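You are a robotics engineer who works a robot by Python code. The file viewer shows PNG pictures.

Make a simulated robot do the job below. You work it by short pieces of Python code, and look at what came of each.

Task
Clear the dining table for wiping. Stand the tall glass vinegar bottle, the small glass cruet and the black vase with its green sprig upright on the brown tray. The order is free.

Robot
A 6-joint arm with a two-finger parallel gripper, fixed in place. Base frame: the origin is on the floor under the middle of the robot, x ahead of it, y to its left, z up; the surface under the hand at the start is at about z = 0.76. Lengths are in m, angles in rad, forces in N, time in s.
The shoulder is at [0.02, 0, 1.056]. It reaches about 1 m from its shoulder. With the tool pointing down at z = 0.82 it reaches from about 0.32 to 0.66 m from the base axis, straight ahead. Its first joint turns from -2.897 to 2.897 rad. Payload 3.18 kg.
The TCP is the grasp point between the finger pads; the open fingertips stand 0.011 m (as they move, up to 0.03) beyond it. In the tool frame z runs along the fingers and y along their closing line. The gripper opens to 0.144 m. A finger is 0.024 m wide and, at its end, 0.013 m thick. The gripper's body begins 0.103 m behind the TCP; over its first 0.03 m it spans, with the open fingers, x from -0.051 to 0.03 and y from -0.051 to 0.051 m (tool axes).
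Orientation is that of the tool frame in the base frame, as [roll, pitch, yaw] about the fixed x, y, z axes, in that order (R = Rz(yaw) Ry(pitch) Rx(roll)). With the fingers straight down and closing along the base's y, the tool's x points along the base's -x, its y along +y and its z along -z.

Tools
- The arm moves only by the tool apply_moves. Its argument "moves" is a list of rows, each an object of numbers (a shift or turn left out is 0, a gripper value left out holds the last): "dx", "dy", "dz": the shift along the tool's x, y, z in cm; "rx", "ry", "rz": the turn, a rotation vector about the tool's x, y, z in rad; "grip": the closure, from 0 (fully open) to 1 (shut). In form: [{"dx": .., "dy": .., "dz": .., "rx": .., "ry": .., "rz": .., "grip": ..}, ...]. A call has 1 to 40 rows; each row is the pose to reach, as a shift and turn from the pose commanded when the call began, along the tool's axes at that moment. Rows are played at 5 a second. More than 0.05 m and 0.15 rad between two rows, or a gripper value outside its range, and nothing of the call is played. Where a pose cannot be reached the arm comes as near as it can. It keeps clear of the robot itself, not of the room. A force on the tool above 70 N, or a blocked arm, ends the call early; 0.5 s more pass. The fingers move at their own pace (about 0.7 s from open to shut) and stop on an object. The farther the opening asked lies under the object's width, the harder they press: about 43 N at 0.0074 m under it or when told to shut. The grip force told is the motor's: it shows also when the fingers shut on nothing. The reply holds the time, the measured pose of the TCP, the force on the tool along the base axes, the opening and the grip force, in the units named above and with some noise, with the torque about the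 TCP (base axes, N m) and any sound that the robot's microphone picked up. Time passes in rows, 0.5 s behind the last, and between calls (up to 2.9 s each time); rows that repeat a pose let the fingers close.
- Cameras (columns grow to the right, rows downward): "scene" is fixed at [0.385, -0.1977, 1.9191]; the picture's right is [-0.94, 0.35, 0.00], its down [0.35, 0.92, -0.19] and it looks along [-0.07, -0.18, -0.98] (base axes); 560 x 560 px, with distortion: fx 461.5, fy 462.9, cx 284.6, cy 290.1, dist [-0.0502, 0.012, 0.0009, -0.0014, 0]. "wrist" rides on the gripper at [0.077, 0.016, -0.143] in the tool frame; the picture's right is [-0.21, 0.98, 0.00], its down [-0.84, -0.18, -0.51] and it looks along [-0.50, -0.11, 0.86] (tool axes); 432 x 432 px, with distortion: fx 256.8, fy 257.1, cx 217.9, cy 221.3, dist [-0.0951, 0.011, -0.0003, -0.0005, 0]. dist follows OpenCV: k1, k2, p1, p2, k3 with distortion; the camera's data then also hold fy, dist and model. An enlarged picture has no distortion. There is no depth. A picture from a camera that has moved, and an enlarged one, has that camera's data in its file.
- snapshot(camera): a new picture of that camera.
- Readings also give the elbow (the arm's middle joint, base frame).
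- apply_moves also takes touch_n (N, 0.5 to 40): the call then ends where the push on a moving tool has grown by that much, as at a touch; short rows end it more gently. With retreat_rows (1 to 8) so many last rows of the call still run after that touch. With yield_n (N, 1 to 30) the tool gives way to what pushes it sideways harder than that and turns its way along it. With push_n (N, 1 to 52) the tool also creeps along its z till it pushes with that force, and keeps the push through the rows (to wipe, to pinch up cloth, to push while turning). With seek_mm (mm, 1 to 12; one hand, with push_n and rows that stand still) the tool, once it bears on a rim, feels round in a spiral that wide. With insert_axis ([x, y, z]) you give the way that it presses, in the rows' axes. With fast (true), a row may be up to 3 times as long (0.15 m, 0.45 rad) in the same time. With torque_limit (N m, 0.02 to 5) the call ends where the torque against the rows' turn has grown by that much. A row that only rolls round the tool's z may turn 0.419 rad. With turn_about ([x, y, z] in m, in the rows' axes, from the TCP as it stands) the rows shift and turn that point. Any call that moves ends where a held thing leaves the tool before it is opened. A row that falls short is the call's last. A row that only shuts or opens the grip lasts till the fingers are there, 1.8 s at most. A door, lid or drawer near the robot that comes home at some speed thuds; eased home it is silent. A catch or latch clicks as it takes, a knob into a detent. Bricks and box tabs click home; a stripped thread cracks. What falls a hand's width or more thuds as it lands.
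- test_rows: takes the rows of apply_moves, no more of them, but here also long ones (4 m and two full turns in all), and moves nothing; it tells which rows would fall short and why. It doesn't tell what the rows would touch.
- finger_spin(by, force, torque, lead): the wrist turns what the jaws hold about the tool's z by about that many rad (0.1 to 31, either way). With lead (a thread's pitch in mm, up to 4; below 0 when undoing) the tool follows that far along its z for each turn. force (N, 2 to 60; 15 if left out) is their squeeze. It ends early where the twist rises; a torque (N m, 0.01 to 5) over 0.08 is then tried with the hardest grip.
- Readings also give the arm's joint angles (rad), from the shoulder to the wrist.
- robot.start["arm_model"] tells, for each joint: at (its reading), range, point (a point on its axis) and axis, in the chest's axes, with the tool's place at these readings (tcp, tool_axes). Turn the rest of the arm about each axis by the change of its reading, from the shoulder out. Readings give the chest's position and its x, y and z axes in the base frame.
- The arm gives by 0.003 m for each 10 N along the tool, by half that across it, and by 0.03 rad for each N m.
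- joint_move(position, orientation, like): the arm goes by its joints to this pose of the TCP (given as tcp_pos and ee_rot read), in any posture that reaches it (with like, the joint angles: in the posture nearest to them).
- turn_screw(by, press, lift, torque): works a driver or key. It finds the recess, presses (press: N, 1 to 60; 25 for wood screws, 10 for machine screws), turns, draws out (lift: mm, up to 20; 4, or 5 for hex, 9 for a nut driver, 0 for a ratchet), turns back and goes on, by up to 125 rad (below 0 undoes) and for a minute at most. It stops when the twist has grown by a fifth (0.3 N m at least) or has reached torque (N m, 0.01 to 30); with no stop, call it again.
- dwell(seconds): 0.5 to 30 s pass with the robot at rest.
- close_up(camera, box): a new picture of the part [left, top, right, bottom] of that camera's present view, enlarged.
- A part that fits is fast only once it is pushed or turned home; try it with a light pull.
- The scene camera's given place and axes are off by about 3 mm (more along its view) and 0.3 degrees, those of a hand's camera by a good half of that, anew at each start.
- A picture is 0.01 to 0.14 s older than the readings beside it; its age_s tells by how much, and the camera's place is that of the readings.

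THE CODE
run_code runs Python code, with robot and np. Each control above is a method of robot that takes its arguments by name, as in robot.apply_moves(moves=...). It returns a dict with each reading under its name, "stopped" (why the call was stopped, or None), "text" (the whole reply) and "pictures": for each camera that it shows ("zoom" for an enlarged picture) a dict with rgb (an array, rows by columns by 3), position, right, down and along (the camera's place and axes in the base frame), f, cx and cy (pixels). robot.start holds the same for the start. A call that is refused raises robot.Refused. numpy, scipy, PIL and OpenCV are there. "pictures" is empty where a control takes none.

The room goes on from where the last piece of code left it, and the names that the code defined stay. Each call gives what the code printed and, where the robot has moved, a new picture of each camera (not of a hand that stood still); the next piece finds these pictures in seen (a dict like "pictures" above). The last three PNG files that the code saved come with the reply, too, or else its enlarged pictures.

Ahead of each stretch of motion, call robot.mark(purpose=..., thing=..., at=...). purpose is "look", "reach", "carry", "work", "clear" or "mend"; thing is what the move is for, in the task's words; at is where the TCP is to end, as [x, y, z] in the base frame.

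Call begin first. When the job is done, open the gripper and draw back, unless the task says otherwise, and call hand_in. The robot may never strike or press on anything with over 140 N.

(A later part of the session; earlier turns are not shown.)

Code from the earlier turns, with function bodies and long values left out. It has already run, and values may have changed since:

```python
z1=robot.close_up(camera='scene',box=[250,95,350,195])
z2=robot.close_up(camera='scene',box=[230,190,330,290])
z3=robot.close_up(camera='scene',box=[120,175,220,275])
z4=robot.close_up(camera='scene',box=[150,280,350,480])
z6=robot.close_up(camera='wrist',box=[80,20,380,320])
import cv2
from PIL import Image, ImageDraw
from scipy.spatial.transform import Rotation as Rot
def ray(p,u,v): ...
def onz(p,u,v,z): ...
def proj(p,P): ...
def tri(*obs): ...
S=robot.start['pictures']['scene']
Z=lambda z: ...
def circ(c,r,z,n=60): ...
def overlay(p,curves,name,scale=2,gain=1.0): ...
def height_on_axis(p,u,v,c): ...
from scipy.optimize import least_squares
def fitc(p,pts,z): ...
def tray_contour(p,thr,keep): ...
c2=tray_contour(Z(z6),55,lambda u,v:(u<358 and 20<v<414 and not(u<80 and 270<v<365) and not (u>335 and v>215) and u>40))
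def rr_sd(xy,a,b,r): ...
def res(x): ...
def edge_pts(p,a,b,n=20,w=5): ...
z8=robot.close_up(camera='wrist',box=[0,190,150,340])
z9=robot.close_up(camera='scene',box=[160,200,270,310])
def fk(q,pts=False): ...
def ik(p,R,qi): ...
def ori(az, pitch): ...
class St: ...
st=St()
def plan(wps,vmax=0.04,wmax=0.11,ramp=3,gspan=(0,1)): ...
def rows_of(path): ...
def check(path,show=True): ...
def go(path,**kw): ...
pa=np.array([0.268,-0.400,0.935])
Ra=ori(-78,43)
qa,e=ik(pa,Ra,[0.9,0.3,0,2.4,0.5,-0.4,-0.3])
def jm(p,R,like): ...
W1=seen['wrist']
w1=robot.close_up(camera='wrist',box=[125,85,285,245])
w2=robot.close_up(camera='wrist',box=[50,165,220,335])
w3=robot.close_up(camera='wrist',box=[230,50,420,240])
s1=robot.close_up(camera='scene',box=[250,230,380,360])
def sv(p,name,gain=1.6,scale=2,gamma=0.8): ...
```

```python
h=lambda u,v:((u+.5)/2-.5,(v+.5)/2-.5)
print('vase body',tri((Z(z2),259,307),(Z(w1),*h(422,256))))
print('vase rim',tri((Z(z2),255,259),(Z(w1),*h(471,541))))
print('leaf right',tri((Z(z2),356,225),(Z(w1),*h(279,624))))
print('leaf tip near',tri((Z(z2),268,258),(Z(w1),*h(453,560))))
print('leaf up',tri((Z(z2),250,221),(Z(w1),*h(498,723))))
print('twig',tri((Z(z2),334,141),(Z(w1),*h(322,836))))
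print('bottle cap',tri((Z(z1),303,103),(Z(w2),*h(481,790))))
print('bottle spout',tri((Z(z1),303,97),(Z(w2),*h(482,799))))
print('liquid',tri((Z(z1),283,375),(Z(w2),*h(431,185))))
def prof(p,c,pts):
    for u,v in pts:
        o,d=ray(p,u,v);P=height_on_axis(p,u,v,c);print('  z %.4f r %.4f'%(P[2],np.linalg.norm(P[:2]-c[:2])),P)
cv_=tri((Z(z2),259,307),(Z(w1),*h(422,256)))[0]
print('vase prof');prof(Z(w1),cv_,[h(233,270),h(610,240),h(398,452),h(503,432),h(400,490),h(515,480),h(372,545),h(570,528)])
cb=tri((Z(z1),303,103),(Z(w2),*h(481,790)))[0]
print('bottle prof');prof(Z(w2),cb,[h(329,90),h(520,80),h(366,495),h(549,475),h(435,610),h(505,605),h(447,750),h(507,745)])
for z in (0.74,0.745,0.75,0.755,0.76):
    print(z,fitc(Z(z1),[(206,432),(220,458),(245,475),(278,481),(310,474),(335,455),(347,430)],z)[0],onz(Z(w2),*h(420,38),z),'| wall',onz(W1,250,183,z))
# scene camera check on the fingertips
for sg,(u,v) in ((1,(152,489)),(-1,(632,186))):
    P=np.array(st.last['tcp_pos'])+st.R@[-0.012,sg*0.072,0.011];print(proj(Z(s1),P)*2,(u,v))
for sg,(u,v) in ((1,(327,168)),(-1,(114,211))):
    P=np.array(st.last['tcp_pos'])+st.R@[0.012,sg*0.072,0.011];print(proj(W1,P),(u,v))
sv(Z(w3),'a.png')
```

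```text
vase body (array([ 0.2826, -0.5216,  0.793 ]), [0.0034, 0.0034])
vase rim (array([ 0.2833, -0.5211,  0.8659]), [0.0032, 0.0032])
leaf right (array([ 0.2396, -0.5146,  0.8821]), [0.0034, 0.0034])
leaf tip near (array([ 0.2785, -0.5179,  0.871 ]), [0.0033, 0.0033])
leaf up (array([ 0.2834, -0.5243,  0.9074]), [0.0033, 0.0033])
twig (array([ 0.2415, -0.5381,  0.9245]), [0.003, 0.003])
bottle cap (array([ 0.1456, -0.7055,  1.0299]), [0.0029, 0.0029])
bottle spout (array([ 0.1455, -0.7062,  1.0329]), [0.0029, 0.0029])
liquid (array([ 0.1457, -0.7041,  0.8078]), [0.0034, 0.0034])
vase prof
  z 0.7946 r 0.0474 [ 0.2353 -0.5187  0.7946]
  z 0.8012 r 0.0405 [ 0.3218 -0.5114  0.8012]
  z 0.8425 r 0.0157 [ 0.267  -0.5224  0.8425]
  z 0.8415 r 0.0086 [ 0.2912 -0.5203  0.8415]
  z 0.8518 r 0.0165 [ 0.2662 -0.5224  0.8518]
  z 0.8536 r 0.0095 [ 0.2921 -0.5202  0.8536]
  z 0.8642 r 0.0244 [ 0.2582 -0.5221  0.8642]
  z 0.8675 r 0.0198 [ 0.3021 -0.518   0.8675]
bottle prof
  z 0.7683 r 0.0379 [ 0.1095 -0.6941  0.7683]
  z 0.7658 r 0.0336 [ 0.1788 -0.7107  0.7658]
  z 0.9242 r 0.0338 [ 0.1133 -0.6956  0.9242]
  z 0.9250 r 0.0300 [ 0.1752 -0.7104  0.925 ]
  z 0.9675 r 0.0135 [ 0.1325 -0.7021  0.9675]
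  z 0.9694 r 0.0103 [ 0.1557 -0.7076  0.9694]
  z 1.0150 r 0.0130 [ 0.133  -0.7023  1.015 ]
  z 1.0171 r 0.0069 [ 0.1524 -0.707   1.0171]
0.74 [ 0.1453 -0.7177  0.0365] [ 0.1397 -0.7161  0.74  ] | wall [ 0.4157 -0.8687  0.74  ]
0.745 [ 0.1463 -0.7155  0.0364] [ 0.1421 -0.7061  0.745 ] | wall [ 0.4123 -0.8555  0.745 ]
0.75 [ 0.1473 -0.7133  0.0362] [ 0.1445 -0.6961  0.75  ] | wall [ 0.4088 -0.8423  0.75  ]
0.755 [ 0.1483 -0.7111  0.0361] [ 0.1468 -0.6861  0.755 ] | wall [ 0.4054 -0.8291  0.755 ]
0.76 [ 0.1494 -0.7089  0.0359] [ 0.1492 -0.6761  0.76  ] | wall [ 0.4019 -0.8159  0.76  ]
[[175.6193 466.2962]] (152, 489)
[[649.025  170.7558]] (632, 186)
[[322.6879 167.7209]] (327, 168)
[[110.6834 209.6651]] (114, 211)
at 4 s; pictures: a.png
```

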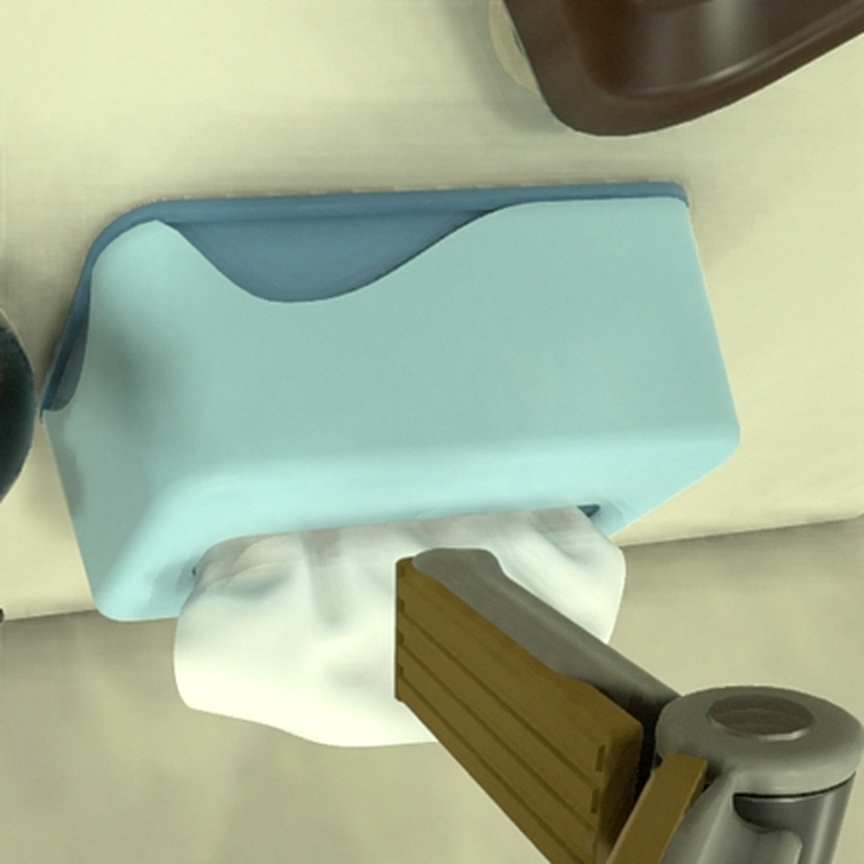

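```python
def toolpose(r): return np.array(r['tcp_pos']),Rot.from_euler('xyz',r['ee_rot']).as_matrix()
def adj(p,x):
    A=np.array([p['right'],p['down'],p['along']]).T;A2=A@Rot.from_rotvec(x[3:]).as_matrix()
    q=dict(p);q['position']=np.array(p['position'])+A@x[:3];q['right'],q['down'],q['along']=A2.T;return q
tp1=toolpose(st.last)
corr=[[('s',Z(z2),259,307),('w',Z(w1),*h(422,256))],[('s',Z(z2),255,259),('w',Z(w1),*h(471,541))],[('s',Z(z2),356,225),('w',Z(w1),*h(279,624))],
[('s',Z(z2),268,258),('w',Z(w1),*h(453,560))],[('s',Z(z2),250,221),('w',Z(w1),*h(498,723))],[('s',Z(z1),303,103),('w',Z(w2),*h(481,790))],[('s',Z(z1),283,375),('w',Z(w2),*h(431,185))],
[('s',Z(z9),141,218),('w',Z(z8),30,365)],[('s',Z(z9),466,363),('w',Z(z8),133,31),('w',Z(w3),*h(157,220))]]
known=[('s',Z(s1),h(152,489),tp1,[-0.011,0.072,0.011]),('s',Z(s1),h(632,186),tp1,[-0.011,-0.072,0.011]),
('w',Z(w2),h(335,231),tp1,[0.011,-0.072,0.011]),('w',Z(w2),h(404,368),tp1,[-0.011,-0.072,0.011]),('w',Z(w3),h(397,559),tp1,[0.011,0.072,0.011]),('w',Z(w3),h(396,699),tp1,[-0.011,0.072,0.011])]
def perp(p,u,v,P):
    o,d=ray(p,u,v);w=P-o;return w-d*(w@d)
def bres(x):
    X={'s':x[:6],'w':x[6:12]};out=[x[:3]/[.003,.003,.005],x[3:6]/np.radians(.3),x[6:9]/.0018,x[9:12]/np.radians(.18),x[12:13]/.002]
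    for c in corr:
        ob=[(adj(p,X[k]),u,v) for k,p,u,v in c];P=tri(*ob)[0];out+=[perp(*o,P)/.0007 for o in ob]
    for k,p,(u,v),(tp,tR),l in known: out.append(perp(adj(p,X[k]),u,v,tp+tR@(np.array(l)+[0,0,x[12]]))/.001)
    return np.concatenate(out)
b=least_squares(bres,np.zeros(13),loss='soft_l1');XS,XW=b.x[:6],b.x[6:12];print(b.x,np.abs(b.fun).max(),b.cost)
aS=lambda p:adj(p,XS);aW=lambda p:adj(p,XW);A_={'s':aS,'w':aW}
for c in corr:print(tri(*[(A_[k](p),u,v) for k,p,u,v in c]))
for z in (0.745,0.75,0.755):
    print(z,'bottle',fitc(aS(Z(z1)),[(206,432),(220,458),(245,475),(278,481),(310,474),(335,455),(347,430)],z+.002)[0],onz(aW(Z(w2)),*h(420,38),z))
    print('  box front',onz(aS(Z(z9)),300,422,z),onz(aW(Z(w3)),*h(420,190),z),'side',onz(aS(Z(z9)),486,330,z),onz(aW(Z(w3)),*h(88,255),z),onz(aW(Z(w3)),*h(115,213),z))
```

```text
[ 0.002  -0.0002  0.0007  0.0032  0.0041 -0.0068 -0.0012 -0.0014  0.0049
 -0.0063  0.0034  0.0029  0.0001] 15.191270807309408 66.1736941245141
(array([ 0.2794, -0.5212,  0.797 ]), [0.0, 0.0])
(array([ 0.2801, -0.5214,  0.8676]), [0.0001, 0.0001])
(array([ 0.2367, -0.5161,  0.8827]), [0.0001, 0.0001])
(array([ 0.2753, -0.5184,  0.8726]), [0.0001, 0.0001])
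(array([ 0.2802, -0.5249,  0.9081]), [0.0003, 0.0003])
(array([ 0.1433, -0.7088,  1.0299]), [0.0004, 0.0004])
(array([ 0.1436, -0.707 ,  0.8089]), [0.0003, 0.0003])
(array([ 0.4817, -0.5633,  0.9019]), [0.0042, 0.0042])
(array([ 0.3538, -0.4875,  0.7717]), [0.0074, 0.0117, 0.0044])
0.745 bottle [ 0.1404 -0.7176  0.0363] [ 0.1434 -0.7119  0.745 ]
  box front [ 0.4503 -0.4912  0.745 ] [ 0.4576 -0.5134  0.745 ] side [ 0.3445 -0.5041  0.745 ] [ 0.3519 -0.5295  0.745 ] [ 0.357  -0.5122  0.745 ]
0.75 bottle [ 0.1414 -0.7153  0.0362] [ 0.1458 -0.7018  0.75  ]
  box front [ 0.45   -0.4899  0.75  ] [ 0.4531 -0.5076  0.75  ] side [ 0.3447 -0.5028  0.75  ] [ 0.3497 -0.5234  0.75  ] [ 0.3547 -0.5064  0.75  ]
0.755 bottle [ 0.1425 -0.7131  0.036 ] [ 0.1481 -0.6916  0.755 ]
  box front [ 0.4497 -0.4887  0.755 ] [ 0.4486 -0.5018  0.755 ] side [ 0.3448 -0.5014  0.755 ] [ 0.3475 -0.5172  0.755 ] [ 0.3524 -0.5007  0.755 ]
at 4 s; pictures: none, as the robot has not moved
```

```python
corr=corr[:7]
b=least_squares(bres,np.zeros(13),loss='soft_l1');XS,XW=b.x[:6],b.x[6:12];print(b.x,np.abs(b.fun).max(),b.cost)
for c in corr:print(tri(*[(A_[k](p),u,v) for k,p,u,v in c]))
print('wrist-wrist box peak',tri((aW(Z(z8)),133,31),(aW(Z(w3)),*h(157,220))))
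for z in (0.745,0.75,0.755,0.76):
    print(z,'bottle',fitc(aS(Z(z1)),[(206,432),(220,458),(245,475),(278,481),(310,474),(335,455),(347,430)],z+.002)[0],onz(aW(Z(w2)),*h(420,38),z))
    print('  box front',onz(aS(Z(z9)),300,422,z),onz(aW(Z(w3)),*h(420,190),z),'side',onz(aS(Z(z9)),486,330,z),onz(aW(Z(w3)),*h(88,255),z),onz(aW(Z(w3)),*h(115,213),z))
def rect(p,z,x0,x1,y0,y1,res=0.0004):
    xs=np.arange(x1,x0,-res);ys=np.arange(y0,y1,res);X,Y=np.meshgrid(xs,ys)
    q=proj(p,np.stack([X.ravel(),Y.ravel(),np.full(X.size,z)],-1)).astype(np.float32).reshape(*X.shape,2)
    return cv2.remap(p['rgb'],q[...,0],q[...,1],cv2.INTER_CUBIC)
```

```text
[ 0.0016 -0.001   0.0028  0.0025  0.0046  0.0009 -0.0009  0.      0.0009
  0.     -0.0007 -0.0002 -0.0013] 1.0179061076973084 4.088650065555064
(array([ 0.2781, -0.5215,  0.7942]), [0.0001, 0.0001])
(array([ 0.279 , -0.5212,  0.8665]), [0.0, 0.0])
(array([ 0.2354, -0.5154,  0.8822]), [0.0002, 0.0002])
(array([ 0.2741, -0.5181,  0.8716]), [0.0, 0.0])
(array([ 0.2791, -0.5245,  0.9078]), [0.0001, 0.0001])
(array([ 0.1415, -0.7066,  1.03  ]), [0.0, 0.0])
(array([ 0.1409, -0.7056,  0.8075]), [0.0001, 0.0001])
wrist-wrist box peak (array([ 0.3465, -0.4832,  0.7786]), [0.0105, 0.0105])
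0.745 bottle [ 0.1382 -0.7156  0.0363] [ 0.1411 -0.7063  0.745 ]
  box front [ 0.4492 -0.4921  0.745 ] [ 0.4554 -0.5086  0.745 ] side [ 0.3435 -0.5042  0.745 ] [ 0.35   -0.5248  0.745 ] [ 0.3552 -0.5077  0.745 ]
0.75 bottle [ 0.1392 -0.7134  0.0361] [ 0.1434 -0.6963  0.75  ]
  box front [ 0.449  -0.4909  0.75  ] [ 0.451  -0.5029  0.75  ] side [ 0.3437 -0.5028  0.75  ] [ 0.3479 -0.5188  0.75  ] [ 0.3529 -0.502   0.75  ]
0.755 bottle [ 0.1403 -0.7111  0.036 ] [ 0.1458 -0.6863  0.755 ]
  box front [ 0.4487 -0.4896  0.755 ] [ 0.4466 -0.4971  0.755 ] side [ 0.3439 -0.5015  0.755 ] [ 0.3457 -0.5127  0.755 ] [ 0.3507 -0.4963  0.755 ]
0.76 bottle [ 0.1413 -0.7089  0.0358] [ 0.1482 -0.6763  0.76  ]
  box front [ 0.4484 -0.4884  0.76  ] [ 0.4422 -0.4914  0.76  ] side [ 0.344  -0.5002  0.76  ] [ 0.3436 -0.5066  0.76  ] [ 0.3484 -0.4906  0.76  ]
at 4 s; pictures: none, as the robot has not moved
```

```python
def rev(c,prof):
    out=[]
    for (z0,r0),(z1,r1) in zip(prof[:-1],prof[1:]):
        for s in np.linspace(0,1,max(2,int(np.hypot(z1-z0,r1-r0)/0.004))):out.append(circ(c,r0+s*(r1-r0),z0+s*(z1-z0),40))
    return np.concatenate(out)
def seg(a,b,r=0.006):
    P=np.linspace(a,b,15);return np.concatenate([P+r*np.array(o) for o in [(1,0,0),(-1,0,0),(0,1,0),(0,-1,0),(0,0,1),(0,0,-1)]])
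VC=np.array([0.2785,-0.5215]);BC=np.array([0.1413,-0.707]);CC=np.array([0.518,-0.677])
vase=rev(VC,[(0.76,0.022),(0.775,0.038),(0.797,0.0445),(0.818,0.036),(0.834,0.017),(0.845,0.012),(0.867,0.023)])
sprig=np.concatenate([seg([.272,-.518,.87],e) for e in ([.241,-.515,.882],[.279,-.5245,.905],[.24,-.538,.922],[.255,-.498,.88],[.25,-.54,.93])])
bottle=rev(BC,[(0.76,0.036),(0.925,0.033),(0.968,0.012),(1.03,0.013),(1.04,0.003)])
cruet=rev(CC,[(0.76,0.026),(0.84,0.0265),(0.86,0.017),(0.865,0.0185),(0.882,0.0185),(0.882,0.001)])
def rrect(x0,x1,y0,y1,r,z):
    t=np.linspace(0,np.pi/2,8);C=[(x1-r,y1-r),(x0+r,y1-r),(x0+r,y0+r),(x1-r,y0+r)]
    P=np.concatenate([np.stack([c[0]+r*np.cos(t+i*np.pi/2),c[1]+r*np.sin(t+i*np.pi/2)],-1) for i,c in enumerate(C)]);P=np.r_[P,P[:1]]
    Q=np.concatenate([np.linspace(a,b,max(2,int(np.linalg.norm(a-b)/0.005))) for a,b in zip(P[:-1],P[1:])]);return np.c_[Q,np.full(len(Q),z)]
box=np.concatenate([rrect(0.344,0.538,-0.608,-0.489,0.015,z) for z in np.arange(0.76,0.841,0.008)])
tissue=np.concatenate([seg([x,-0.55,0.84],[x,-0.562,0.897]) for x in np.arange(0.365,0.52,0.01)])
rim=rrect(-0.213,0.213,-0.155,0.155,0.04,0)@Rot.from_euler('z',-43.8,degrees=True).as_matrix().T+[0.433,-0.214,0.79]
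def hand_d(P,p,R,w):
    L=(P-p)@R;L2=L.copy();L2[:,1]=np.abs(L2[:,1])
    def bx(L,lo,hi):
        q=np.maximum(np.array(lo)-L,L-np.array(hi));return np.linalg.norm(np.maximum(q,0),axis=1)+np.minimum(q.max(1),0)
    dy=w/2-0.0195;tip=0.03-(0.082-np.sqrt(0.082**2-dy**2))
    d=dict(pad=bx(L2,[-.012,w/2,tip-.03],[.012,w/2+.013,tip]).min(),knuckle=bx(L2,[-.014,w/2,tip-.058],[.014,w/2+.021,tip-.03]).min(),
       link=min(bx(L2,[-.013,w/2+s*(0.022-w/2),tip-.058+s*(-.103-tip+.058)-.005],[.013,w/2+.021+s*(0.022-w/2),tip-.058+s*(-.103-tip+.058)+.005]).min() for s in np.linspace(0,1,6)),
       body=min(bx(L,[-.03,-.051,-.17],[.03,.051,-.103]).min(),bx(L,[-.06,-.02,-.16],[0,.02,-.12]).min(),bx(L,[-.051,-.02,-.133],[0,.02,-.103]).min(),bx(L,[-.05,-.055,-.32],[.05,.055,-.19]).min()),
       cam=(np.linalg.norm(L-[0.08,0.016,-0.15],axis=1)-0.035).min())
    k=min(d,key=d.get);return d[k],k
def clear(path,objs,wf=lambda g:0.144*(1-g)):
    for n,P in objs.items():
        v=[hand_d(P,p,R,wf(g)) for p,R,g in path];i=int(np.argmin([x[0] for x in v]));print('%s: %.3f %s row %d/%d'%(n,v[i][0],v[i][1],i+1,len(path)))
Rv=ori(-35,42);pv=np.r_[VC,0.797]-0.011*Rv[:,2]
pre=pv-0.075*Rv[:,2]
path=plan([(pre,Rv,0.26)],vmax=0.035,wmax=0.11,ramp=2);check(path)
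clear(path+[(pre+(pv-pre)*s,Rv,0.26) for s in np.linspace(0,1,8)],dict(vase=vase,sprig=sprig,box=box,bottle=bottle,rim=rim))
print(pv,pre)
```

```text
[ 0.266  -0.404   0.9312] 0.01 q [ 0.82  0.3   2.53  0.72 -0.56 -0.28] err 0.0 cam [ 0.2434 -0.2477  0.9723] wrist [ 0.22 -0.22  1.11]
[ 0.262  -0.4121  0.9235] 0.04 q [ 0.9   0.32  2.54  0.5  -0.57 -0.18] err 0.0 cam [ 0.2282 -0.2578  0.9644] wrist [ 0.2  -0.23  1.1 ]
[ 0.256  -0.4242  0.912 ] 0.07 q [ 1.01  0.36  2.54  0.18 -0.59 -0.06] err 0.0 cam [ 0.2059 -0.2743  0.9525] wrist [ 0.18 -0.25  1.09]
[ 0.2501 -0.4364  0.9005] 0.11 q [ 1.12  0.41  2.53 -0.1  -0.62  0.03] err 0.0 cam [ 0.1841 -0.2926  0.9406] wrist [ 0.15 -0.27  1.08]
[ 0.2441 -0.4485  0.889 ] 0.15 q [ 1.22  0.46  2.49 -0.35 -0.65  0.09] err 0.0 cam [ 0.163  -0.3125  0.9287] wrist [ 0.13 -0.29  1.07]
[ 0.2381 -0.4606  0.8775] 0.19 q [ 1.31  0.51  2.44 -0.59 -0.67  0.14] err 0.0 cam [ 0.1429 -0.334   0.9168] wrist [ 0.1  -0.32  1.06]
[ 0.2321 -0.4727  0.866 ] 0.22 q [ 1.39  0.57  2.37 -0.81 -0.69  0.2 ] err 0.0 cam [ 0.1239 -0.3569  0.9049] wrist [ 0.08 -0.34  1.04]
[ 0.2281 -0.4808  0.8584] 0.25 q [ 1.43  0.61  2.32 -0.96 -0.7   0.24] err 0.0 cam [ 0.1119 -0.373   0.897 ] wrist [ 0.07 -0.36  1.04]
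[ 0.2261 -0.4848  0.8545] 0.26 q [ 1.45  0.63  2.29 -1.03 -0.7   0.26] err 0.0 cam [ 0.1061 -0.3812  0.893 ] wrist [ 0.06 -0.37  1.03]
every row is in reach
vase: 0.009 pad row 16/17
sprig: 0.026 pad row 6/17
box: 0.024 pad row 17/17
bottle: 0.121 knuckle row 17/17
rim: 0.104 knuckle row 17/17
[ 0.2718 -0.5168  0.8044] [ 0.2261 -0.4848  0.8545]
at 4 s; pictures: scene, wrist
```

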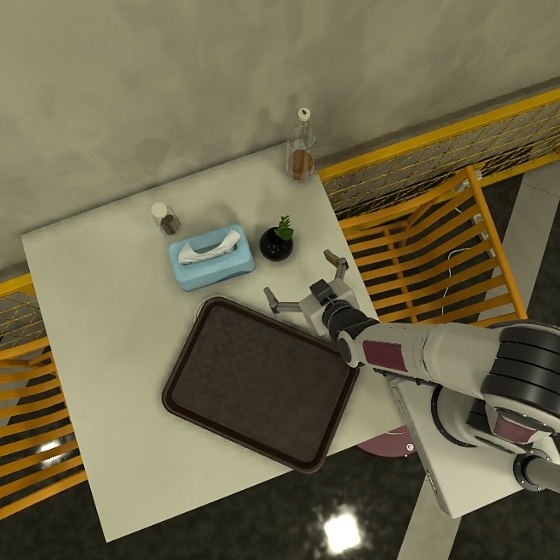

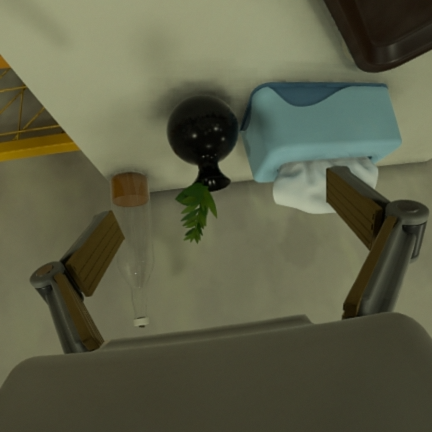

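```python
robot.mark(purpose='reach',thing='black vase with its green sprig',at=[float(x) for x in pv])
path=plan([(pre,Rv,0.26)],vmax=0.035,wmax=0.09,ramp=2,)
r=go(path)
```

```text
time_s: 6.7
tcp_pos: [0.2277, -0.4846, 0.8553]
ee_rot: [3.14, 0.836, 2.525]
force: [-0.1, 0.2, 1.3]
torque: [0.04, -0.03, 0.02]
gripper_width: 0.1118
finger_force: 0.1
joint angles: [1.452, 0.627, 0.0, 2.29, -1.028, -0.703, 0.264]
elbow: [0.0516, -0.2616, 1.3534]
joints allow a turn about the tool's z of: [2.618, -3.142]
chest position: [-0.0, -0.0003, 1.0561]
chest axes: [[1.0, 0.0, 0.0], [0.0, 1.0, 0.0], [0.0, 0.0, 1.0]]
cmd [ 0.2261 -0.4848  0.8545]
at 7 s; pictures: scene, wrist
```

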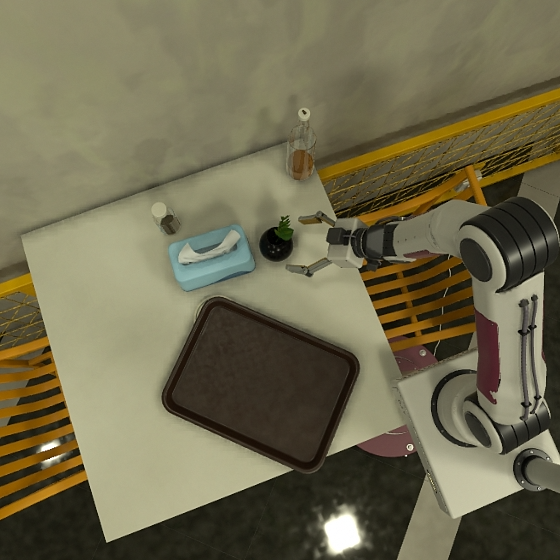

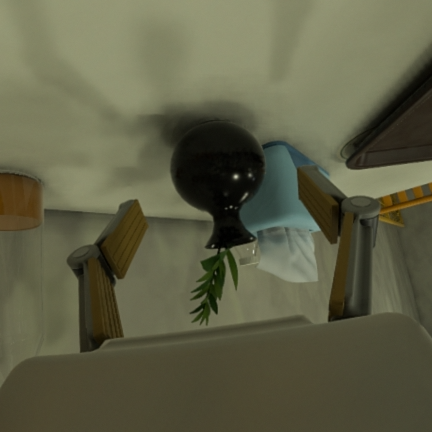

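```python
W2=seen['wrist'];S2=seen['scene'];tp2=toolpose(st.last)
v1=robot.close_up(camera='wrist',box=[145,110,295,260])
v2=robot.close_up(camera='wrist',box=[225,200,325,300])
v3=robot.close_up(camera='wrist',box=[312,70,432,190])
s2=robot.close_up(camera='scene',box=[245,180,385,320])
overlay(aW(Z(v1)),[circ(VC,r,z) for z,r in [(0.76,0.022),(0.797,0.0445),(0.845,0.012),(0.867,0.023)]],'a.png',2,1.8)
sv(Z(v2),'b.png');sv(Z(v3),'c.png',2.0)
```

```text
at 7 s; pictures: a.png, b.png, c.png
```

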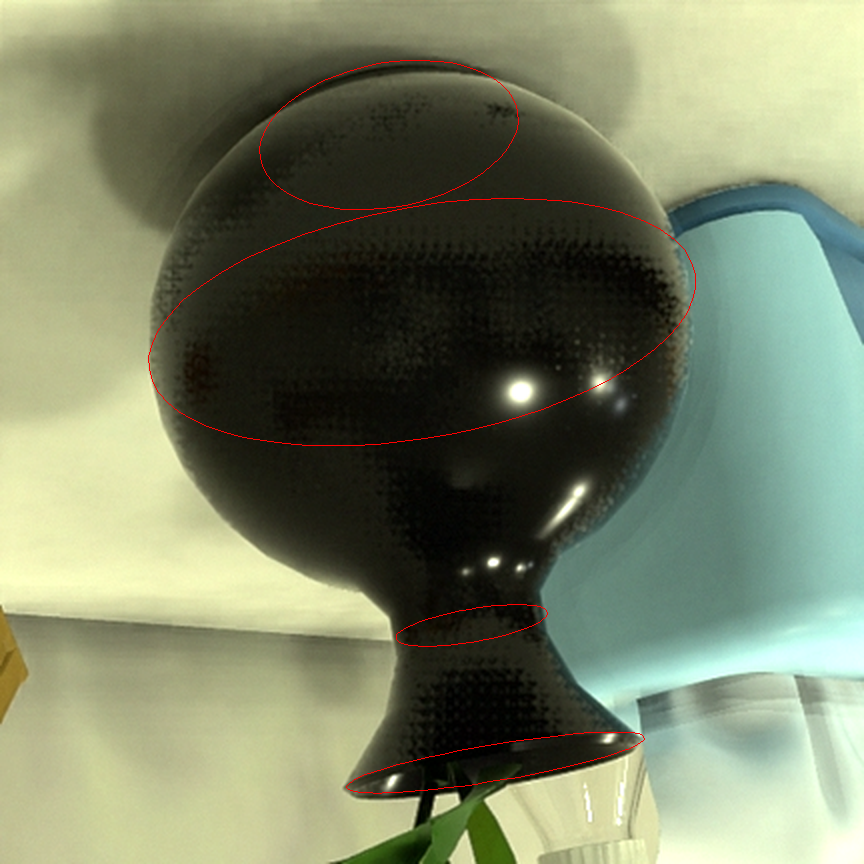

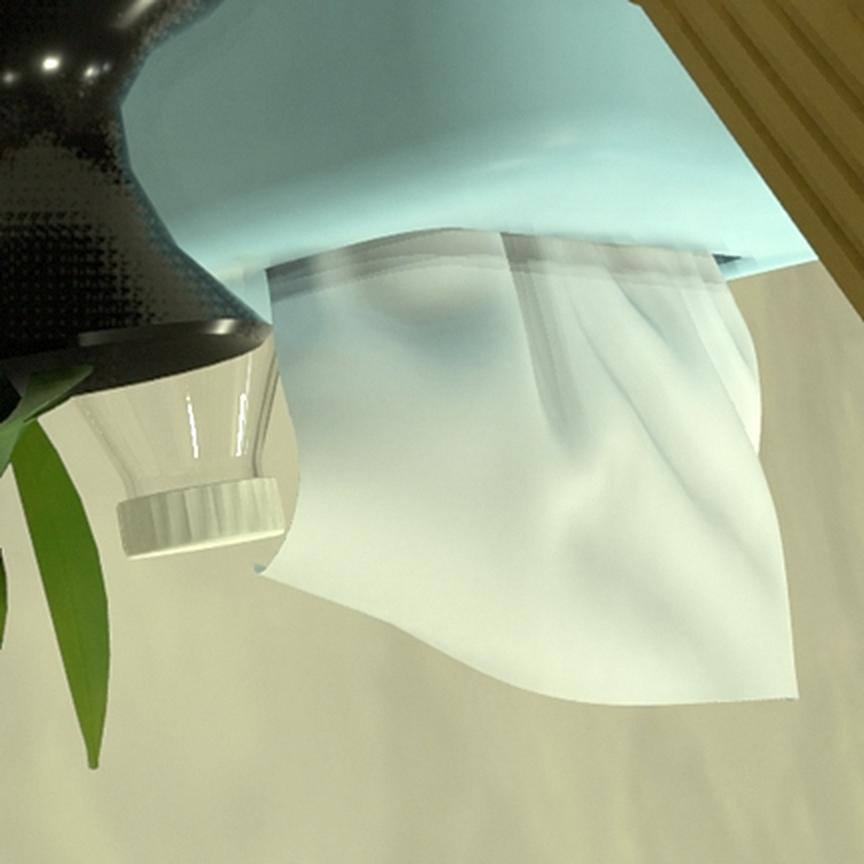

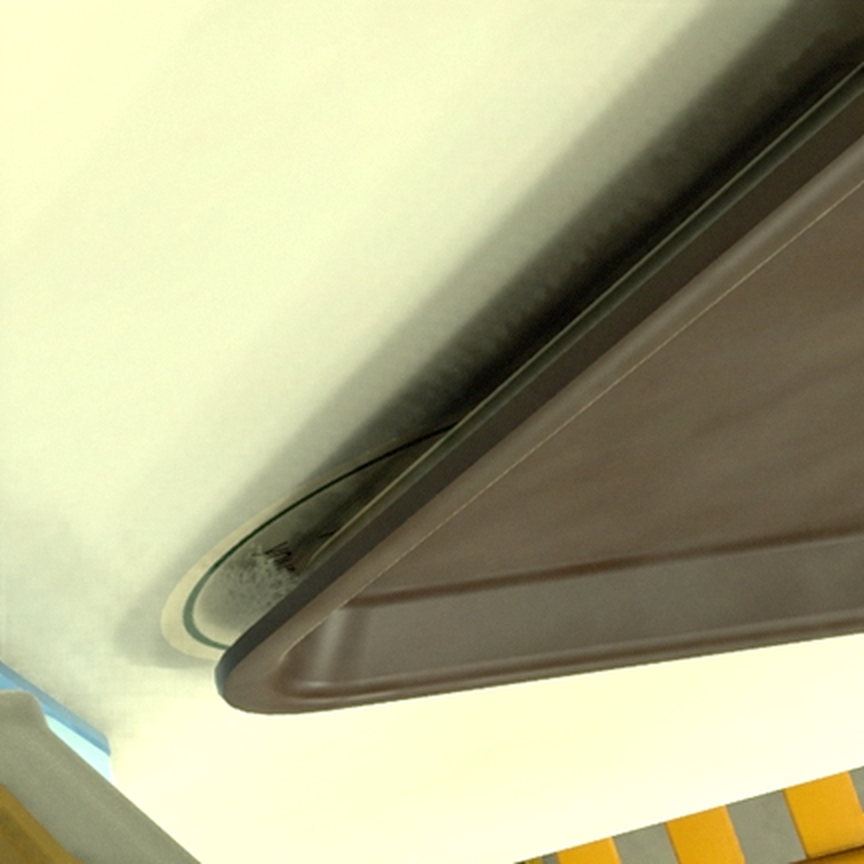

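```python
print('cruet cap top',tri((aS(Z(z3)),220,194),(aW(Z(v2)),*h(205,545))))
print('tissue A',tri((aS(Z(z9)),141,218),(aW(Z(v2)),*h(256,570))),tri((aS(Z(z9)),362,153),(aW(Z(v2)),*h(256,570))))
print('tissue B',tri((aS(Z(z9)),411,188),(aW(Z(v2)),*h(797,698))),tri((aS(Z(z9)),362,153),(aW(Z(v2)),*h(797,698))))
print('vase rim',tri((aS(Z(z2)),255,259),(aW(Z(v1)),*h(494,766)),(aW(Z(w1)),*h(471,541))))
s3=robot.close_up(camera='scene',box=[155,280,365,490])
c3=tray_contour(Z(s3),75,lambda u,v:(v<440 and u<500) or u<330)
ex=[(aW(Z(v3)),*h(u,v)) for u,v in [(230,702),(275,714),(400,697),(600,669),(800,642)]]+[(aW(Z(w3)),*h(u,v)) for u,v in [(600,135),(650,131),(750,98),(850,57)]]
rays=[ray(aS(Z(s3)),u,v) for u,v in c3[::6]]+[ray(*e) for e in ex for _ in range(4)]+[ray(aW(Z(z6)),u,v) for u,v in c2[::6]]
O=np.array([o for o,d in rays]);D=np.array([d for o,d in rays])
r=least_squares(res,[0.437,-0.212,0.785,0,0,-0.76,0.2,0.15,0.03],loss='soft_l1',f_scale=0.001)
print(r.x,np.degrees(r.x[3:6]),np.std(r.fun),np.round(r.fun[len(c3[::6]):len(c3[::6])+36:4],4))
tr=r.x;Rt=Rot.from_euler('xyz',tr[3:6]).as_matrix()
for sx,sy in((1,-1),(1,1),(-1,1),(-1,-1)):print(tr[:3]+Rt@[sx*tr[6],sy*tr[7],0])
for z in (0.755,0.76,0.765,0.77):print(z,'floor edge',[(Rt.T@(onz(aW(Z(v3)),*h(u,v),z)-tr[:3]))[:2] for u,v in [(450,595),(800,541)]],(Rt.T@(onz(aS(Z(z4)),120,205,z)-tr[:3]))[:2])
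sv(Z(s2),'a.png',1.1)
```

```text
cruet cap top (array([ 0.516 , -0.6786,  0.8791]), [0.0007, 0.0007])
tissue A (array([ 0.4641, -0.5985,  0.8814]), [0.0271, 0.0271]) (array([ 0.3726, -0.5661,  0.8889]), [0.0007, 0.0007])
tissue B (array([ 0.3664, -0.511 ,  0.9214]), [0.0205, 0.0205]) (array([ 0.384 , -0.5254,  0.9255]), [0.0276, 0.0276])
vase rim (array([ 0.2789, -0.5215,  0.8668]), [0.0003, 0.0007, 0.0004])
[ 0.4321 -0.2159  0.7769 -0.0244 -0.0035 -0.7723  0.2099  0.154   0.0439] [ -1.3988  -0.2011 -44.251 ] 0.01993904797563159 [ 0.0007 -0.0007 -0.002   0.0022  0.0072 -0.0003 -0.0005  0.0012  0.0075]
[ 0.475  -0.4726  0.7814]
[ 0.6899 -0.252   0.7738]
[0.3893 0.0409 0.7724]
[ 0.1743 -0.1797  0.7799]
0.755 floor edge [array([ 0.2126, -0.0732]), array([0.2098, 0.0118])] [0.1871 0.0061]
0.76 floor edge [array([ 0.2007, -0.0831]), array([ 0.198 , -0.0012])] [0.1861 0.0058]
0.765 floor edge [array([ 0.1888, -0.0931]), array([ 0.1862, -0.0142])] [0.1851 0.0056]
0.77 floor edge [array([ 0.177, -0.103]), array([ 0.1745, -0.0272])] [0.1842 0.0053]
at 7 s; pictures: a.png
```

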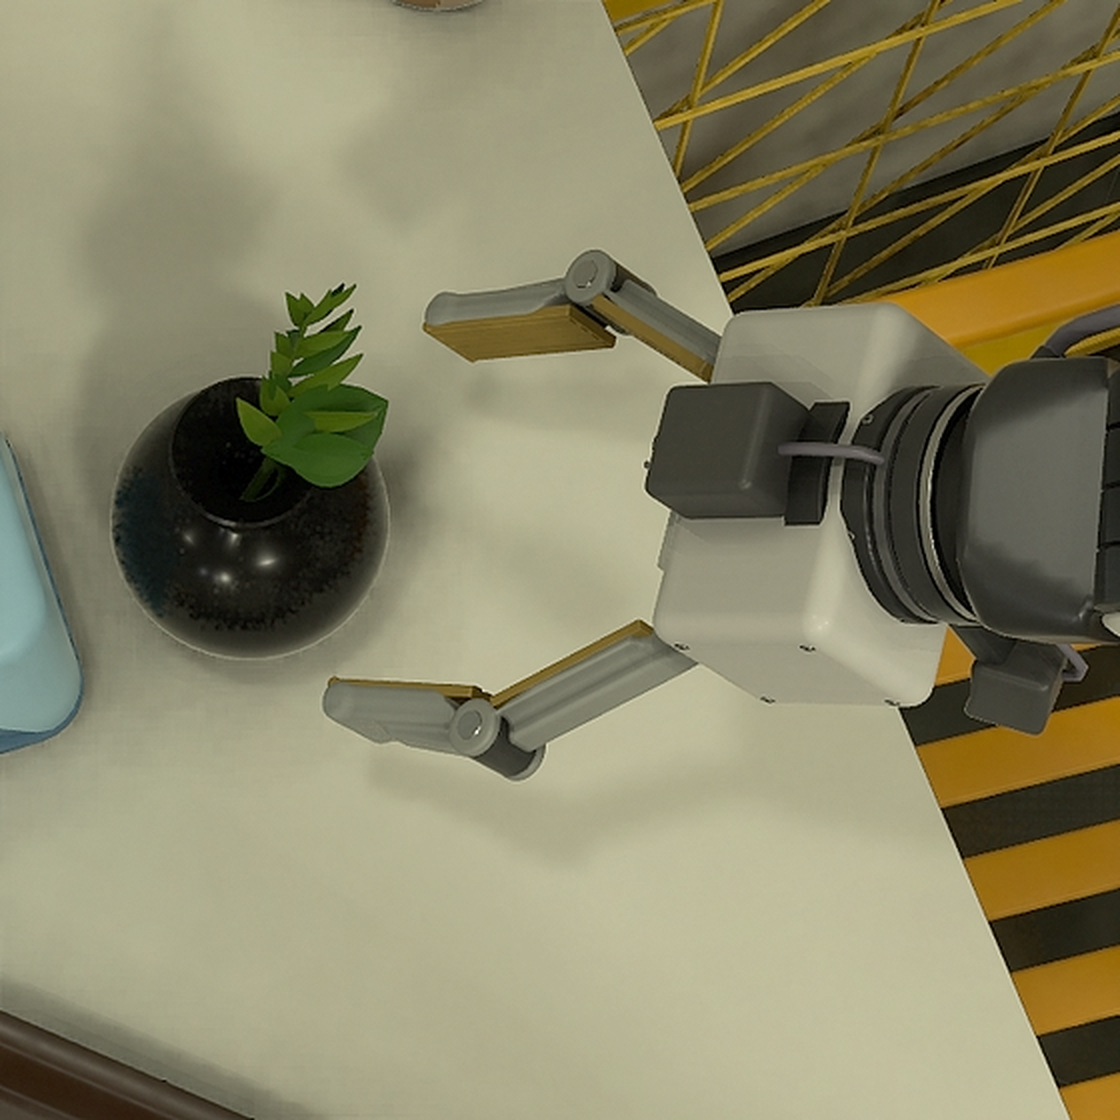

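```python
def wf(g): return 2*(0.0195+0.082*np.sin(np.radians(39.8-53.6*g)))+0.001
def gf(w): return float(np.clip((39.8-np.degrees(np.arcsin(((w-0.001)/2-0.0195)/0.082)))/53.6,0,1))
pv=np.r_[VC,0.798]-0.009*Rv[:,2]
robot.mark(purpose='reach',thing='black vase with its green sprig',at=[float(x) for x in pv])
path=plan([(pv,Rv,0.28)],vmax=0.02,ramp=2)
path+= [(pv,Rv,0.28),(pv,Rv,0.58)]
r=go(path)
```

```text
time_s: 9.5
tcp_pos: [0.272, -0.5184, 0.8051]
ee_rot: [-3.139, 0.838, 2.537]
force: [0.4, -0.9, -0.4]
mean force: [0.28, -0.12, 0.29]
torque: [0.0, -0.05, -0.02]
gripper_width: 0.0881
finger_force: 42.4
joint angles: [1.351, 0.794, 0.0, 2.14, -0.897, -0.696, 0.215]
elbow: [0.0885, -0.2987, 1.3039]
joints allow a turn about the tool's z of: [2.793, -3.142]
chest position: [-0.0, -0.0003, 1.0561]
chest axes: [[1.0, 0.0, 0.0], [0.0, 1.0, 0.0], [0.0, 0.0, 1.0]]
cmd [ 0.273  -0.5177  0.804 ]
at 10 s; pictures: scene, wrist
```

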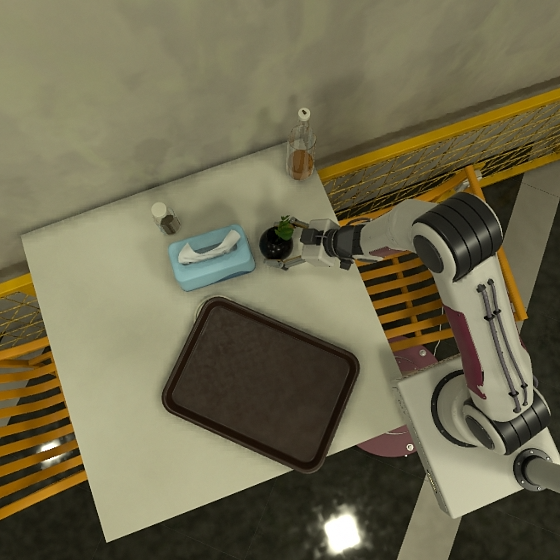

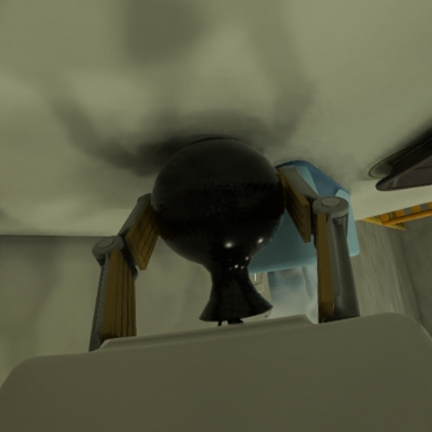

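```python
W3=seen['wrist'];tp3=toolpose(st.last)
def trayxy(s,t): return tr[:2]+s*Rt[:2,0]+t*Rt[:2,1]
A_xy=trayxy(0.105,0.06);B_xy=trayxy(0.115,-0.07);C_xy=trayxy(-0.03,-0.02);print(A_xy,B_xy,C_xy)
CC=np.array([0.5165,-0.678])
g=st.g;pA=np.r_[A_xy+(pv[:2]-VC),0.820]
path=plan([(pv+[-0.003,0.004,0.04],Rv,g),(np.array([0.305,-0.44,0.885]),Rv,g),(np.array([0.43,-0.325,0.89]),Rv,g),(pA+[-0.012,-0.008,0.035],Rv,g),(pA,Rv,g)],vmax=0.035,ramp=3)
from scipy.spatial import cKDTree
def held_clear(path,P,p0,R0,objs):
    L=(P-p0)@R0
    for n,Q in objs.items():
        t=cKDTree(Q);v=[t.query(L@R.T+p)[0].min() for p,R,g in path];i=int(np.argmin(v));print('held-%s %.3f row %d/%d'%(n,v[i],i+1,len(v)))
check(path);clear(path,dict(box=box,tissue=tissue,rim=rim),lambda g:0.088);held_clear(path,vase,pv,Rv,dict(box=box,tissue=tissue,rim=rim))
```

```text
[ 0.5492 -0.2462] [ 0.4657 -0.3462] [ 0.3967 -0.2093]
[ 0.2717 -0.5175  0.8124] 0.58 q [ 1.35  0.78  2.15 -0.91 -0.69  0.24] err 0.0 cam [ 0.1516 -0.4139  0.8509] wrist [ 0.11 -0.4   0.99]
[ 0.2703 -0.5162  0.8294] 0.58 q [ 1.35  0.73  2.16 -0.95 -0.67  0.28] err 0.0 cam [ 0.1502 -0.4125  0.8678] wrist [ 0.11 -0.4   1.01]
[ 0.2714 -0.5086  0.8532] 0.58 q [ 1.35  0.66  2.19 -0.98 -0.65  0.32] err 0.0 cam [ 0.1513 -0.405   0.8917] wrist [ 0.11 -0.4   1.03]
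[ 0.2824 -0.4825  0.8717] 0.58 q [ 1.3   0.59  2.27 -0.92 -0.64  0.31] err 0.0 cam [ 0.1623 -0.3789  0.9102] wrist [ 0.12 -0.37  1.05]
[ 0.2969 -0.4536  0.8825] 0.58 q [ 1.24  0.53  2.34 -0.83 -0.64  0.26] err 0.0 cam [ 0.1768 -0.35    0.921 ] wrist [ 0.13 -0.34  1.06]
[ 0.3156 -0.4255  0.8861] 0.58 q [ 1.17  0.5   2.4  -0.71 -0.65  0.21] err 0.0 cam [ 0.1956 -0.3219  0.9246] wrist [ 0.15 -0.31  1.06]
[ 0.3388 -0.4006  0.8877] 0.58 q [ 1.07  0.49  2.44 -0.58 -0.65  0.16] err 0.0 cam [ 0.2187 -0.297   0.9262] wrist [ 0.18 -0.29  1.07]
[ 0.3642 -0.3778  0.8889] 0.58 q [ 0.97  0.48  2.46 -0.44 -0.65  0.12] err 0.0 cam [ 0.2441 -0.2742  0.9273] wrist [ 0.2  -0.26  1.07]
[ 0.3906 -0.3563  0.8896] 0.58 q [ 0.86  0.47  2.46 -0.31 -0.64  0.09] err 0.0 cam [ 0.2705 -0.2527  0.9281] wrist [ 0.23 -0.24  1.07]
[ 0.4173 -0.3352  0.89  ] 0.58 q [ 0.76  0.48  2.45 -0.18 -0.63  0.05] err 0.0 cam [ 0.2972 -0.2316  0.9284] wrist [ 0.26 -0.22  1.07]
[ 0.4439 -0.3139  0.8892] 0.58 q [ 0.65  0.48  2.43 -0.05 -0.61  0.02] err 0.0 cam [ 0.3239 -0.2103  0.9277] wrist [ 0.28 -0.2   1.07]
[ 0.4709 -0.2936  0.8845] 0.58 q [ 0.56  0.51  2.4   0.07 -0.6  -0.02] err 0.0 cam [ 0.3508 -0.19    0.923 ] wrist [ 0.31 -0.18  1.06]
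[ 0.4976 -0.2742  0.876 ] 0.58 q [ 0.47  0.55  2.36  0.18 -0.6  -0.06] err 0.0 cam [ 0.3775 -0.1706  0.9145] wrist [ 0.34 -0.16  1.05]
[ 0.5231 -0.2562  0.8625] 0.58 q [ 0.4   0.6   2.31  0.28 -0.61 -0.09] err 0.0 cam [ 0.4031 -0.1526  0.901 ] wrist [ 0.36 -0.14  1.04]
[ 0.5373 -0.2465  0.8444] 0.58 q [ 0.36  0.66  2.27  0.32 -0.64 -0.09] err 0.0 cam [ 0.4173 -0.1429  0.8828] wrist [ 0.38 -0.13  1.02]
[ 0.5419 -0.2435  0.8283] 0.58 q [ 0.35  0.71  2.25  0.32 -0.66 -0.08] err 0.0 cam [ 0.4219 -0.1399  0.8667] wrist [ 0.38 -0.13  1.01]
[ 0.5437 -0.2423  0.82  ] 0.58 q [ 0.34  0.73  2.25  0.32 -0.68 -0.07] err 0.0 cam [ 0.4236 -0.1387  0.8585] wrist [ 0.38 -0.13  1.  ]
every row is in reach
box: 0.022 pad row 1/17
tissue: 0.070 pad row 2/17
rim: 0.041 pad row 17/17
held-box 0.021 row 4/17
held-tissue 0.046 row 3/17
held-rim 0.055 row 8/17
at 10 s; pictures: scene, wrist
```

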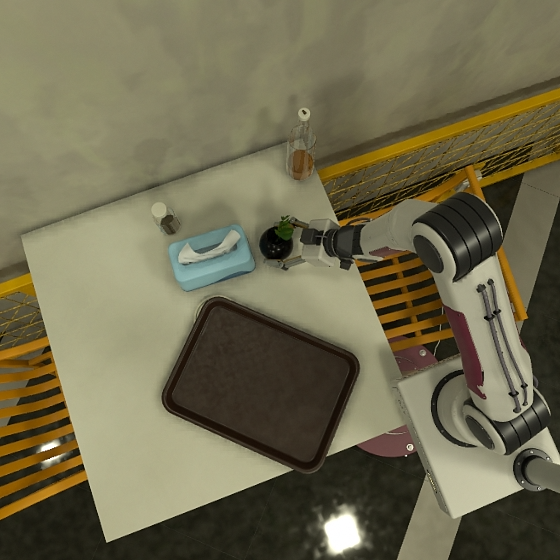

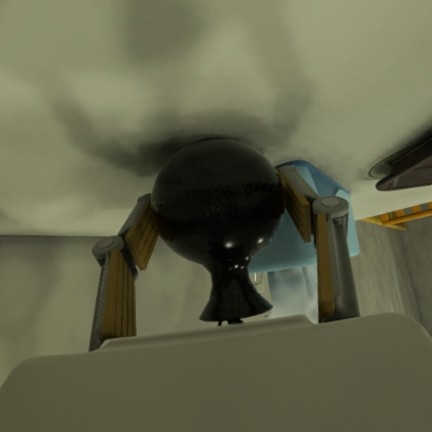

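```python
path=plan([(pv+[-0.004,0.004,0.04],Rv,g),(np.array([0.30,-0.44,0.885]),Rv,g),(np.array([0.43,-0.325,0.885]),Rv,g),(pA+[-0.012,-0.008,0.035],Rv,g),(pA,Rv,g)],vmax=0.03,ramp=3)
robot.mark(purpose='carry',thing='black vase with its green sprig',at=[float(pA[0]),float(pA[1]),0.808])
r=go(path)
```

```text
time_s: 13.8
tcp_pos: [0.5439, -0.2422, 0.8181]
ee_rot: [-3.136, 0.838, 2.539]
force: [-0.1, 0.6, -2.1]
torque: [-0.01, -0.01, 0.01]
gripper_width: 0.0881
finger_force: 42.9
joint angles: [0.34, 0.733, 0.0, 2.244, 0.325, -0.681, -0.075]
elbow: [0.2947, -0.0977, 1.3203]
joints allow a turn about the tool's z of: [2.967, -2.793]
chest position: [-0.0, -0.0003, 1.0561]
chest axes: [[1.0, 0.0, 0.0], [0.0, 1.0, 0.0], [0.0, 0.0, 1.0]]
cmd [ 0.5437 -0.2423  0.82  ]
at 14 s; pictures: scene, wrist
```

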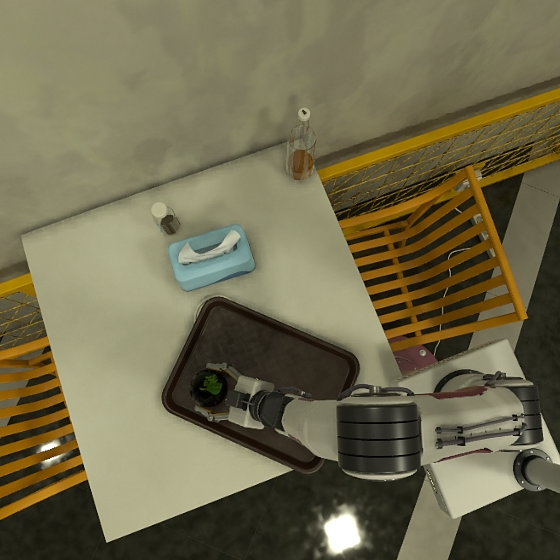

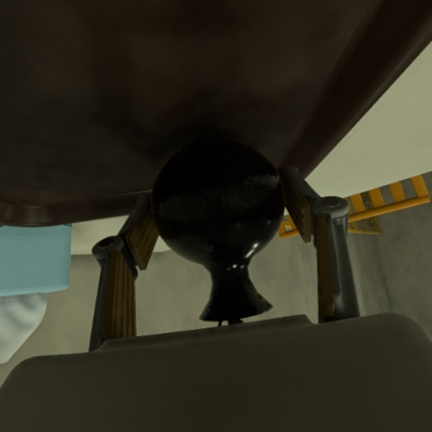

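```python
def down(total,step=0.002,touch=3):
    n=int(round(total/step));return go([(st.p-[0,0,step*(i+1)],st.R,st.g) for i in range(n)],touch_n=touch)
r=down(0.02,0.002,3)
```

```text
time_s: 15.9
tcp_pos: [0.5442, -0.2422, 0.8075]
ee_rot: [-3.139, 0.837, 2.538]
force: [0.0, 0.1, -0.6]
torque: [0.02, -0.01, -0.01]
gripper_width: 0.0881
finger_force: 42.4
joint angles: [0.34, 0.763, 0.0, 2.239, 0.312, -0.705, -0.061]
elbow: [0.302, -0.0998, 1.3132]
joints allow a turn about the tool's z of: [2.967, -2.967]
chest position: [-0.0, -0.0003, 1.0561]
chest axes: [[1.0, 0.0, 0.0], [0.0, 1.0, 0.0], [0.0, 0.0, 1.0]]
stopped in row 8: the force on the tool changed by as much as was asked; the commanded pose now lies on the row's line, as far along as the tool got
cmd [ 0.5442 -0.2422  0.8075]
at 16 s; pictures: scene, wrist
```

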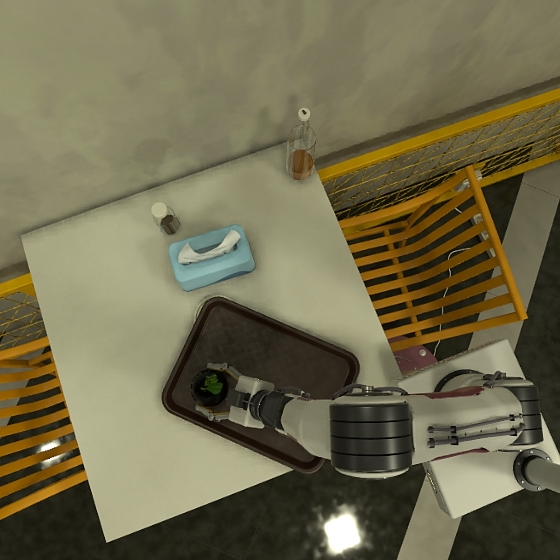

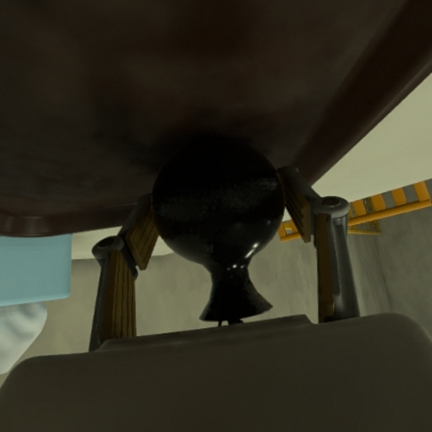

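```python
print('left tip',tri((aS(Z(z9)),141,218),(aW(Z(v2)),*h(797,698))))
curve=np.concatenate([np.linspace(a,b,30) for a,b in zip([(256,570),(400,625),(520,690),(620,705)],[(400,625),(520,690),(620,705),(797,698)])])
ridge=[]
for u,v in [(141,218),(152,240),(175,263),(205,275),(240,270),(280,248),(320,210),(345,175),(362,153)]:
    c=[tri((aS(Z(z9)),u,v),(aW(Z(v2)),*h(*q))) for q in curve];P,e=min(c,key=lambda x:x[1][0]);ridge.append(P);print(P,e)
print('cam px',proj(aS(Z(s2)),tp2[0]+tp2[1]@[0.077,0.016,-0.143])*2)
for u,v in [(968,715),(1040,732),(1062,650),(975,660)]:
    o,d=ray(aS(Z(s2)),*h(u,v));C=tp2[0]+tp2[1]@[0.077,0.016,-0.143];P=o+d*((C-o)@d);print(tp2[1].T@(P-tp2[0]))
print('cruet');prof(aW(Z(v2)),CC,[h(117,505),h(278,478),h(125,555),h(285,535),h(135,490),h(258,470),h(80,400),h(280,355)])
for z in (0.835,0.84,0.845): print(fitc(aS(Z(z3)),[(186,240),(198,267),(220,282),(245,286),(275,277),(297,255),(305,228),(296,198)],z))
print(fitc(aS(Z(z3)),[(262,334),(285,338),(310,333),(330,315),(340,292),(340,275)],0.762))
print('wall',[onz(aS(S),u,v,0.76) for u,v in [(21,236),(150,190),(280,145)]])
```

```text
left tip (array([ 0.4781, -0.5473,  0.9271]), [0.0108, 0.0108])
[ 0.4748 -0.5597  0.9219] [0.0001, 0.0001]
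[ 0.4734 -0.5481  0.9225] [0.0002, 0.0002]
[ 0.4672 -0.5347  0.9226] [0.0, 0.0]
[ 0.4563 -0.5261  0.9216] [0.001, 0.001]
[ 0.4416 -0.5221  0.9207] [0.0001, 0.0001]
[ 0.4219 -0.5264  0.9182] [0.0001, 0.0001]
[ 0.3996 -0.5384  0.9133] [0.0001, 0.0001]
[ 0.3838 -0.5549  0.8986] [0.0, 0.0]
[ 0.373  -0.5649  0.8903] [0.0001, 0.0001]
cam px [[969.8279 660.2039]]
[ 0.082   0.0308 -0.1429]
[ 0.0939  0.0313 -0.1602]
[ 0.0888  0.0081 -0.1647]
[ 0.0776  0.0155 -0.1441]
cruet
  z 0.8672 r 0.0197 [ 0.5043 -0.6935  0.8672]
  z 0.8671 r 0.0177 [ 0.5264 -0.6633  0.8671]
  z 0.8787 r 0.0199 [ 0.5042 -0.6936  0.8787]
  z 0.8801 r 0.0169 [ 0.5259 -0.664   0.8801]
  z 0.8644 r 0.0150 [ 0.5073 -0.6899  0.8644]
  z 0.8646 r 0.0136 [ 0.5242 -0.6668  0.8646]
  z 0.8419 r 0.0240 [ 0.5015 -0.6968  0.8419]
  z 0.8394 r 0.0235 [ 0.5293 -0.6584  0.8394]
(array([ 0.5167, -0.6785,  0.0265]), np.float64(0.00011733010703721472))
(array([ 0.5161, -0.6763,  0.0264]), np.float64(0.00011678767291166403))
(array([ 0.5155, -0.6741,  0.0263]), np.float64(0.00011624523881374402))
(array([ 0.5162, -0.6768,  0.0256]), np.float64(0.00034559302229042466))
wall [array([ 0.8981, -0.7941,  0.76  ]), array([ 0.5381, -0.7941,  0.76  ]), array([ 0.1657, -0.7936,  0.76  ])]
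at 16 s; pictures: none, as the robot has not moved
```

```python
t1=robot.close_up(camera='wrist',box=[0,225,150,375])
sv(Z(t1),'a.png',2.0)
for az,pt in [(-100,47),(-105,42),(-95,50),(-110,38),(-12,45),(-15,48),(-8,42)]:
    R=ori(az,pt);p=np.r_[CC,0.822]-0.012*R[:,2]
    q,e=ik(p,R,[0.8,1.2,0,0.8,1.6 if az<-50 else -1.6,-0.9,-1.0 if az<-50 else 1.0]);print(az,pt,q,round(e,4))
```

```text
-100 47 [ 0.7477  1.3542  0.      0.5624  2.3472 -0.9324 -1.7484] 0.0
-105 42 [ 0.7156  1.4476  0.      0.4101  2.2593 -1.045  -1.6529] 0.0
-95 50 [ 0.7731  1.2972  0.      0.6579  2.4131 -0.8438 -1.8539] 0.0
-110 38 [ 0.6917  1.5598  0.      0.2103  2.2078 -1.1636 -1.6206] 0.0075
-12 45 [ 1.1251  1.2745  0.      0.7585 -2.2371 -0.794   1.6697] 0.0
-15 48 [ 1.1045  1.2538  0.      0.7729 -2.3271 -0.7568  1.7903] 0.0
-8 42 [ 1.148   1.3208  0.      0.6889 -2.1786 -0.8723  1.5803] 0.0
at 16 s; pictures: a.png
```

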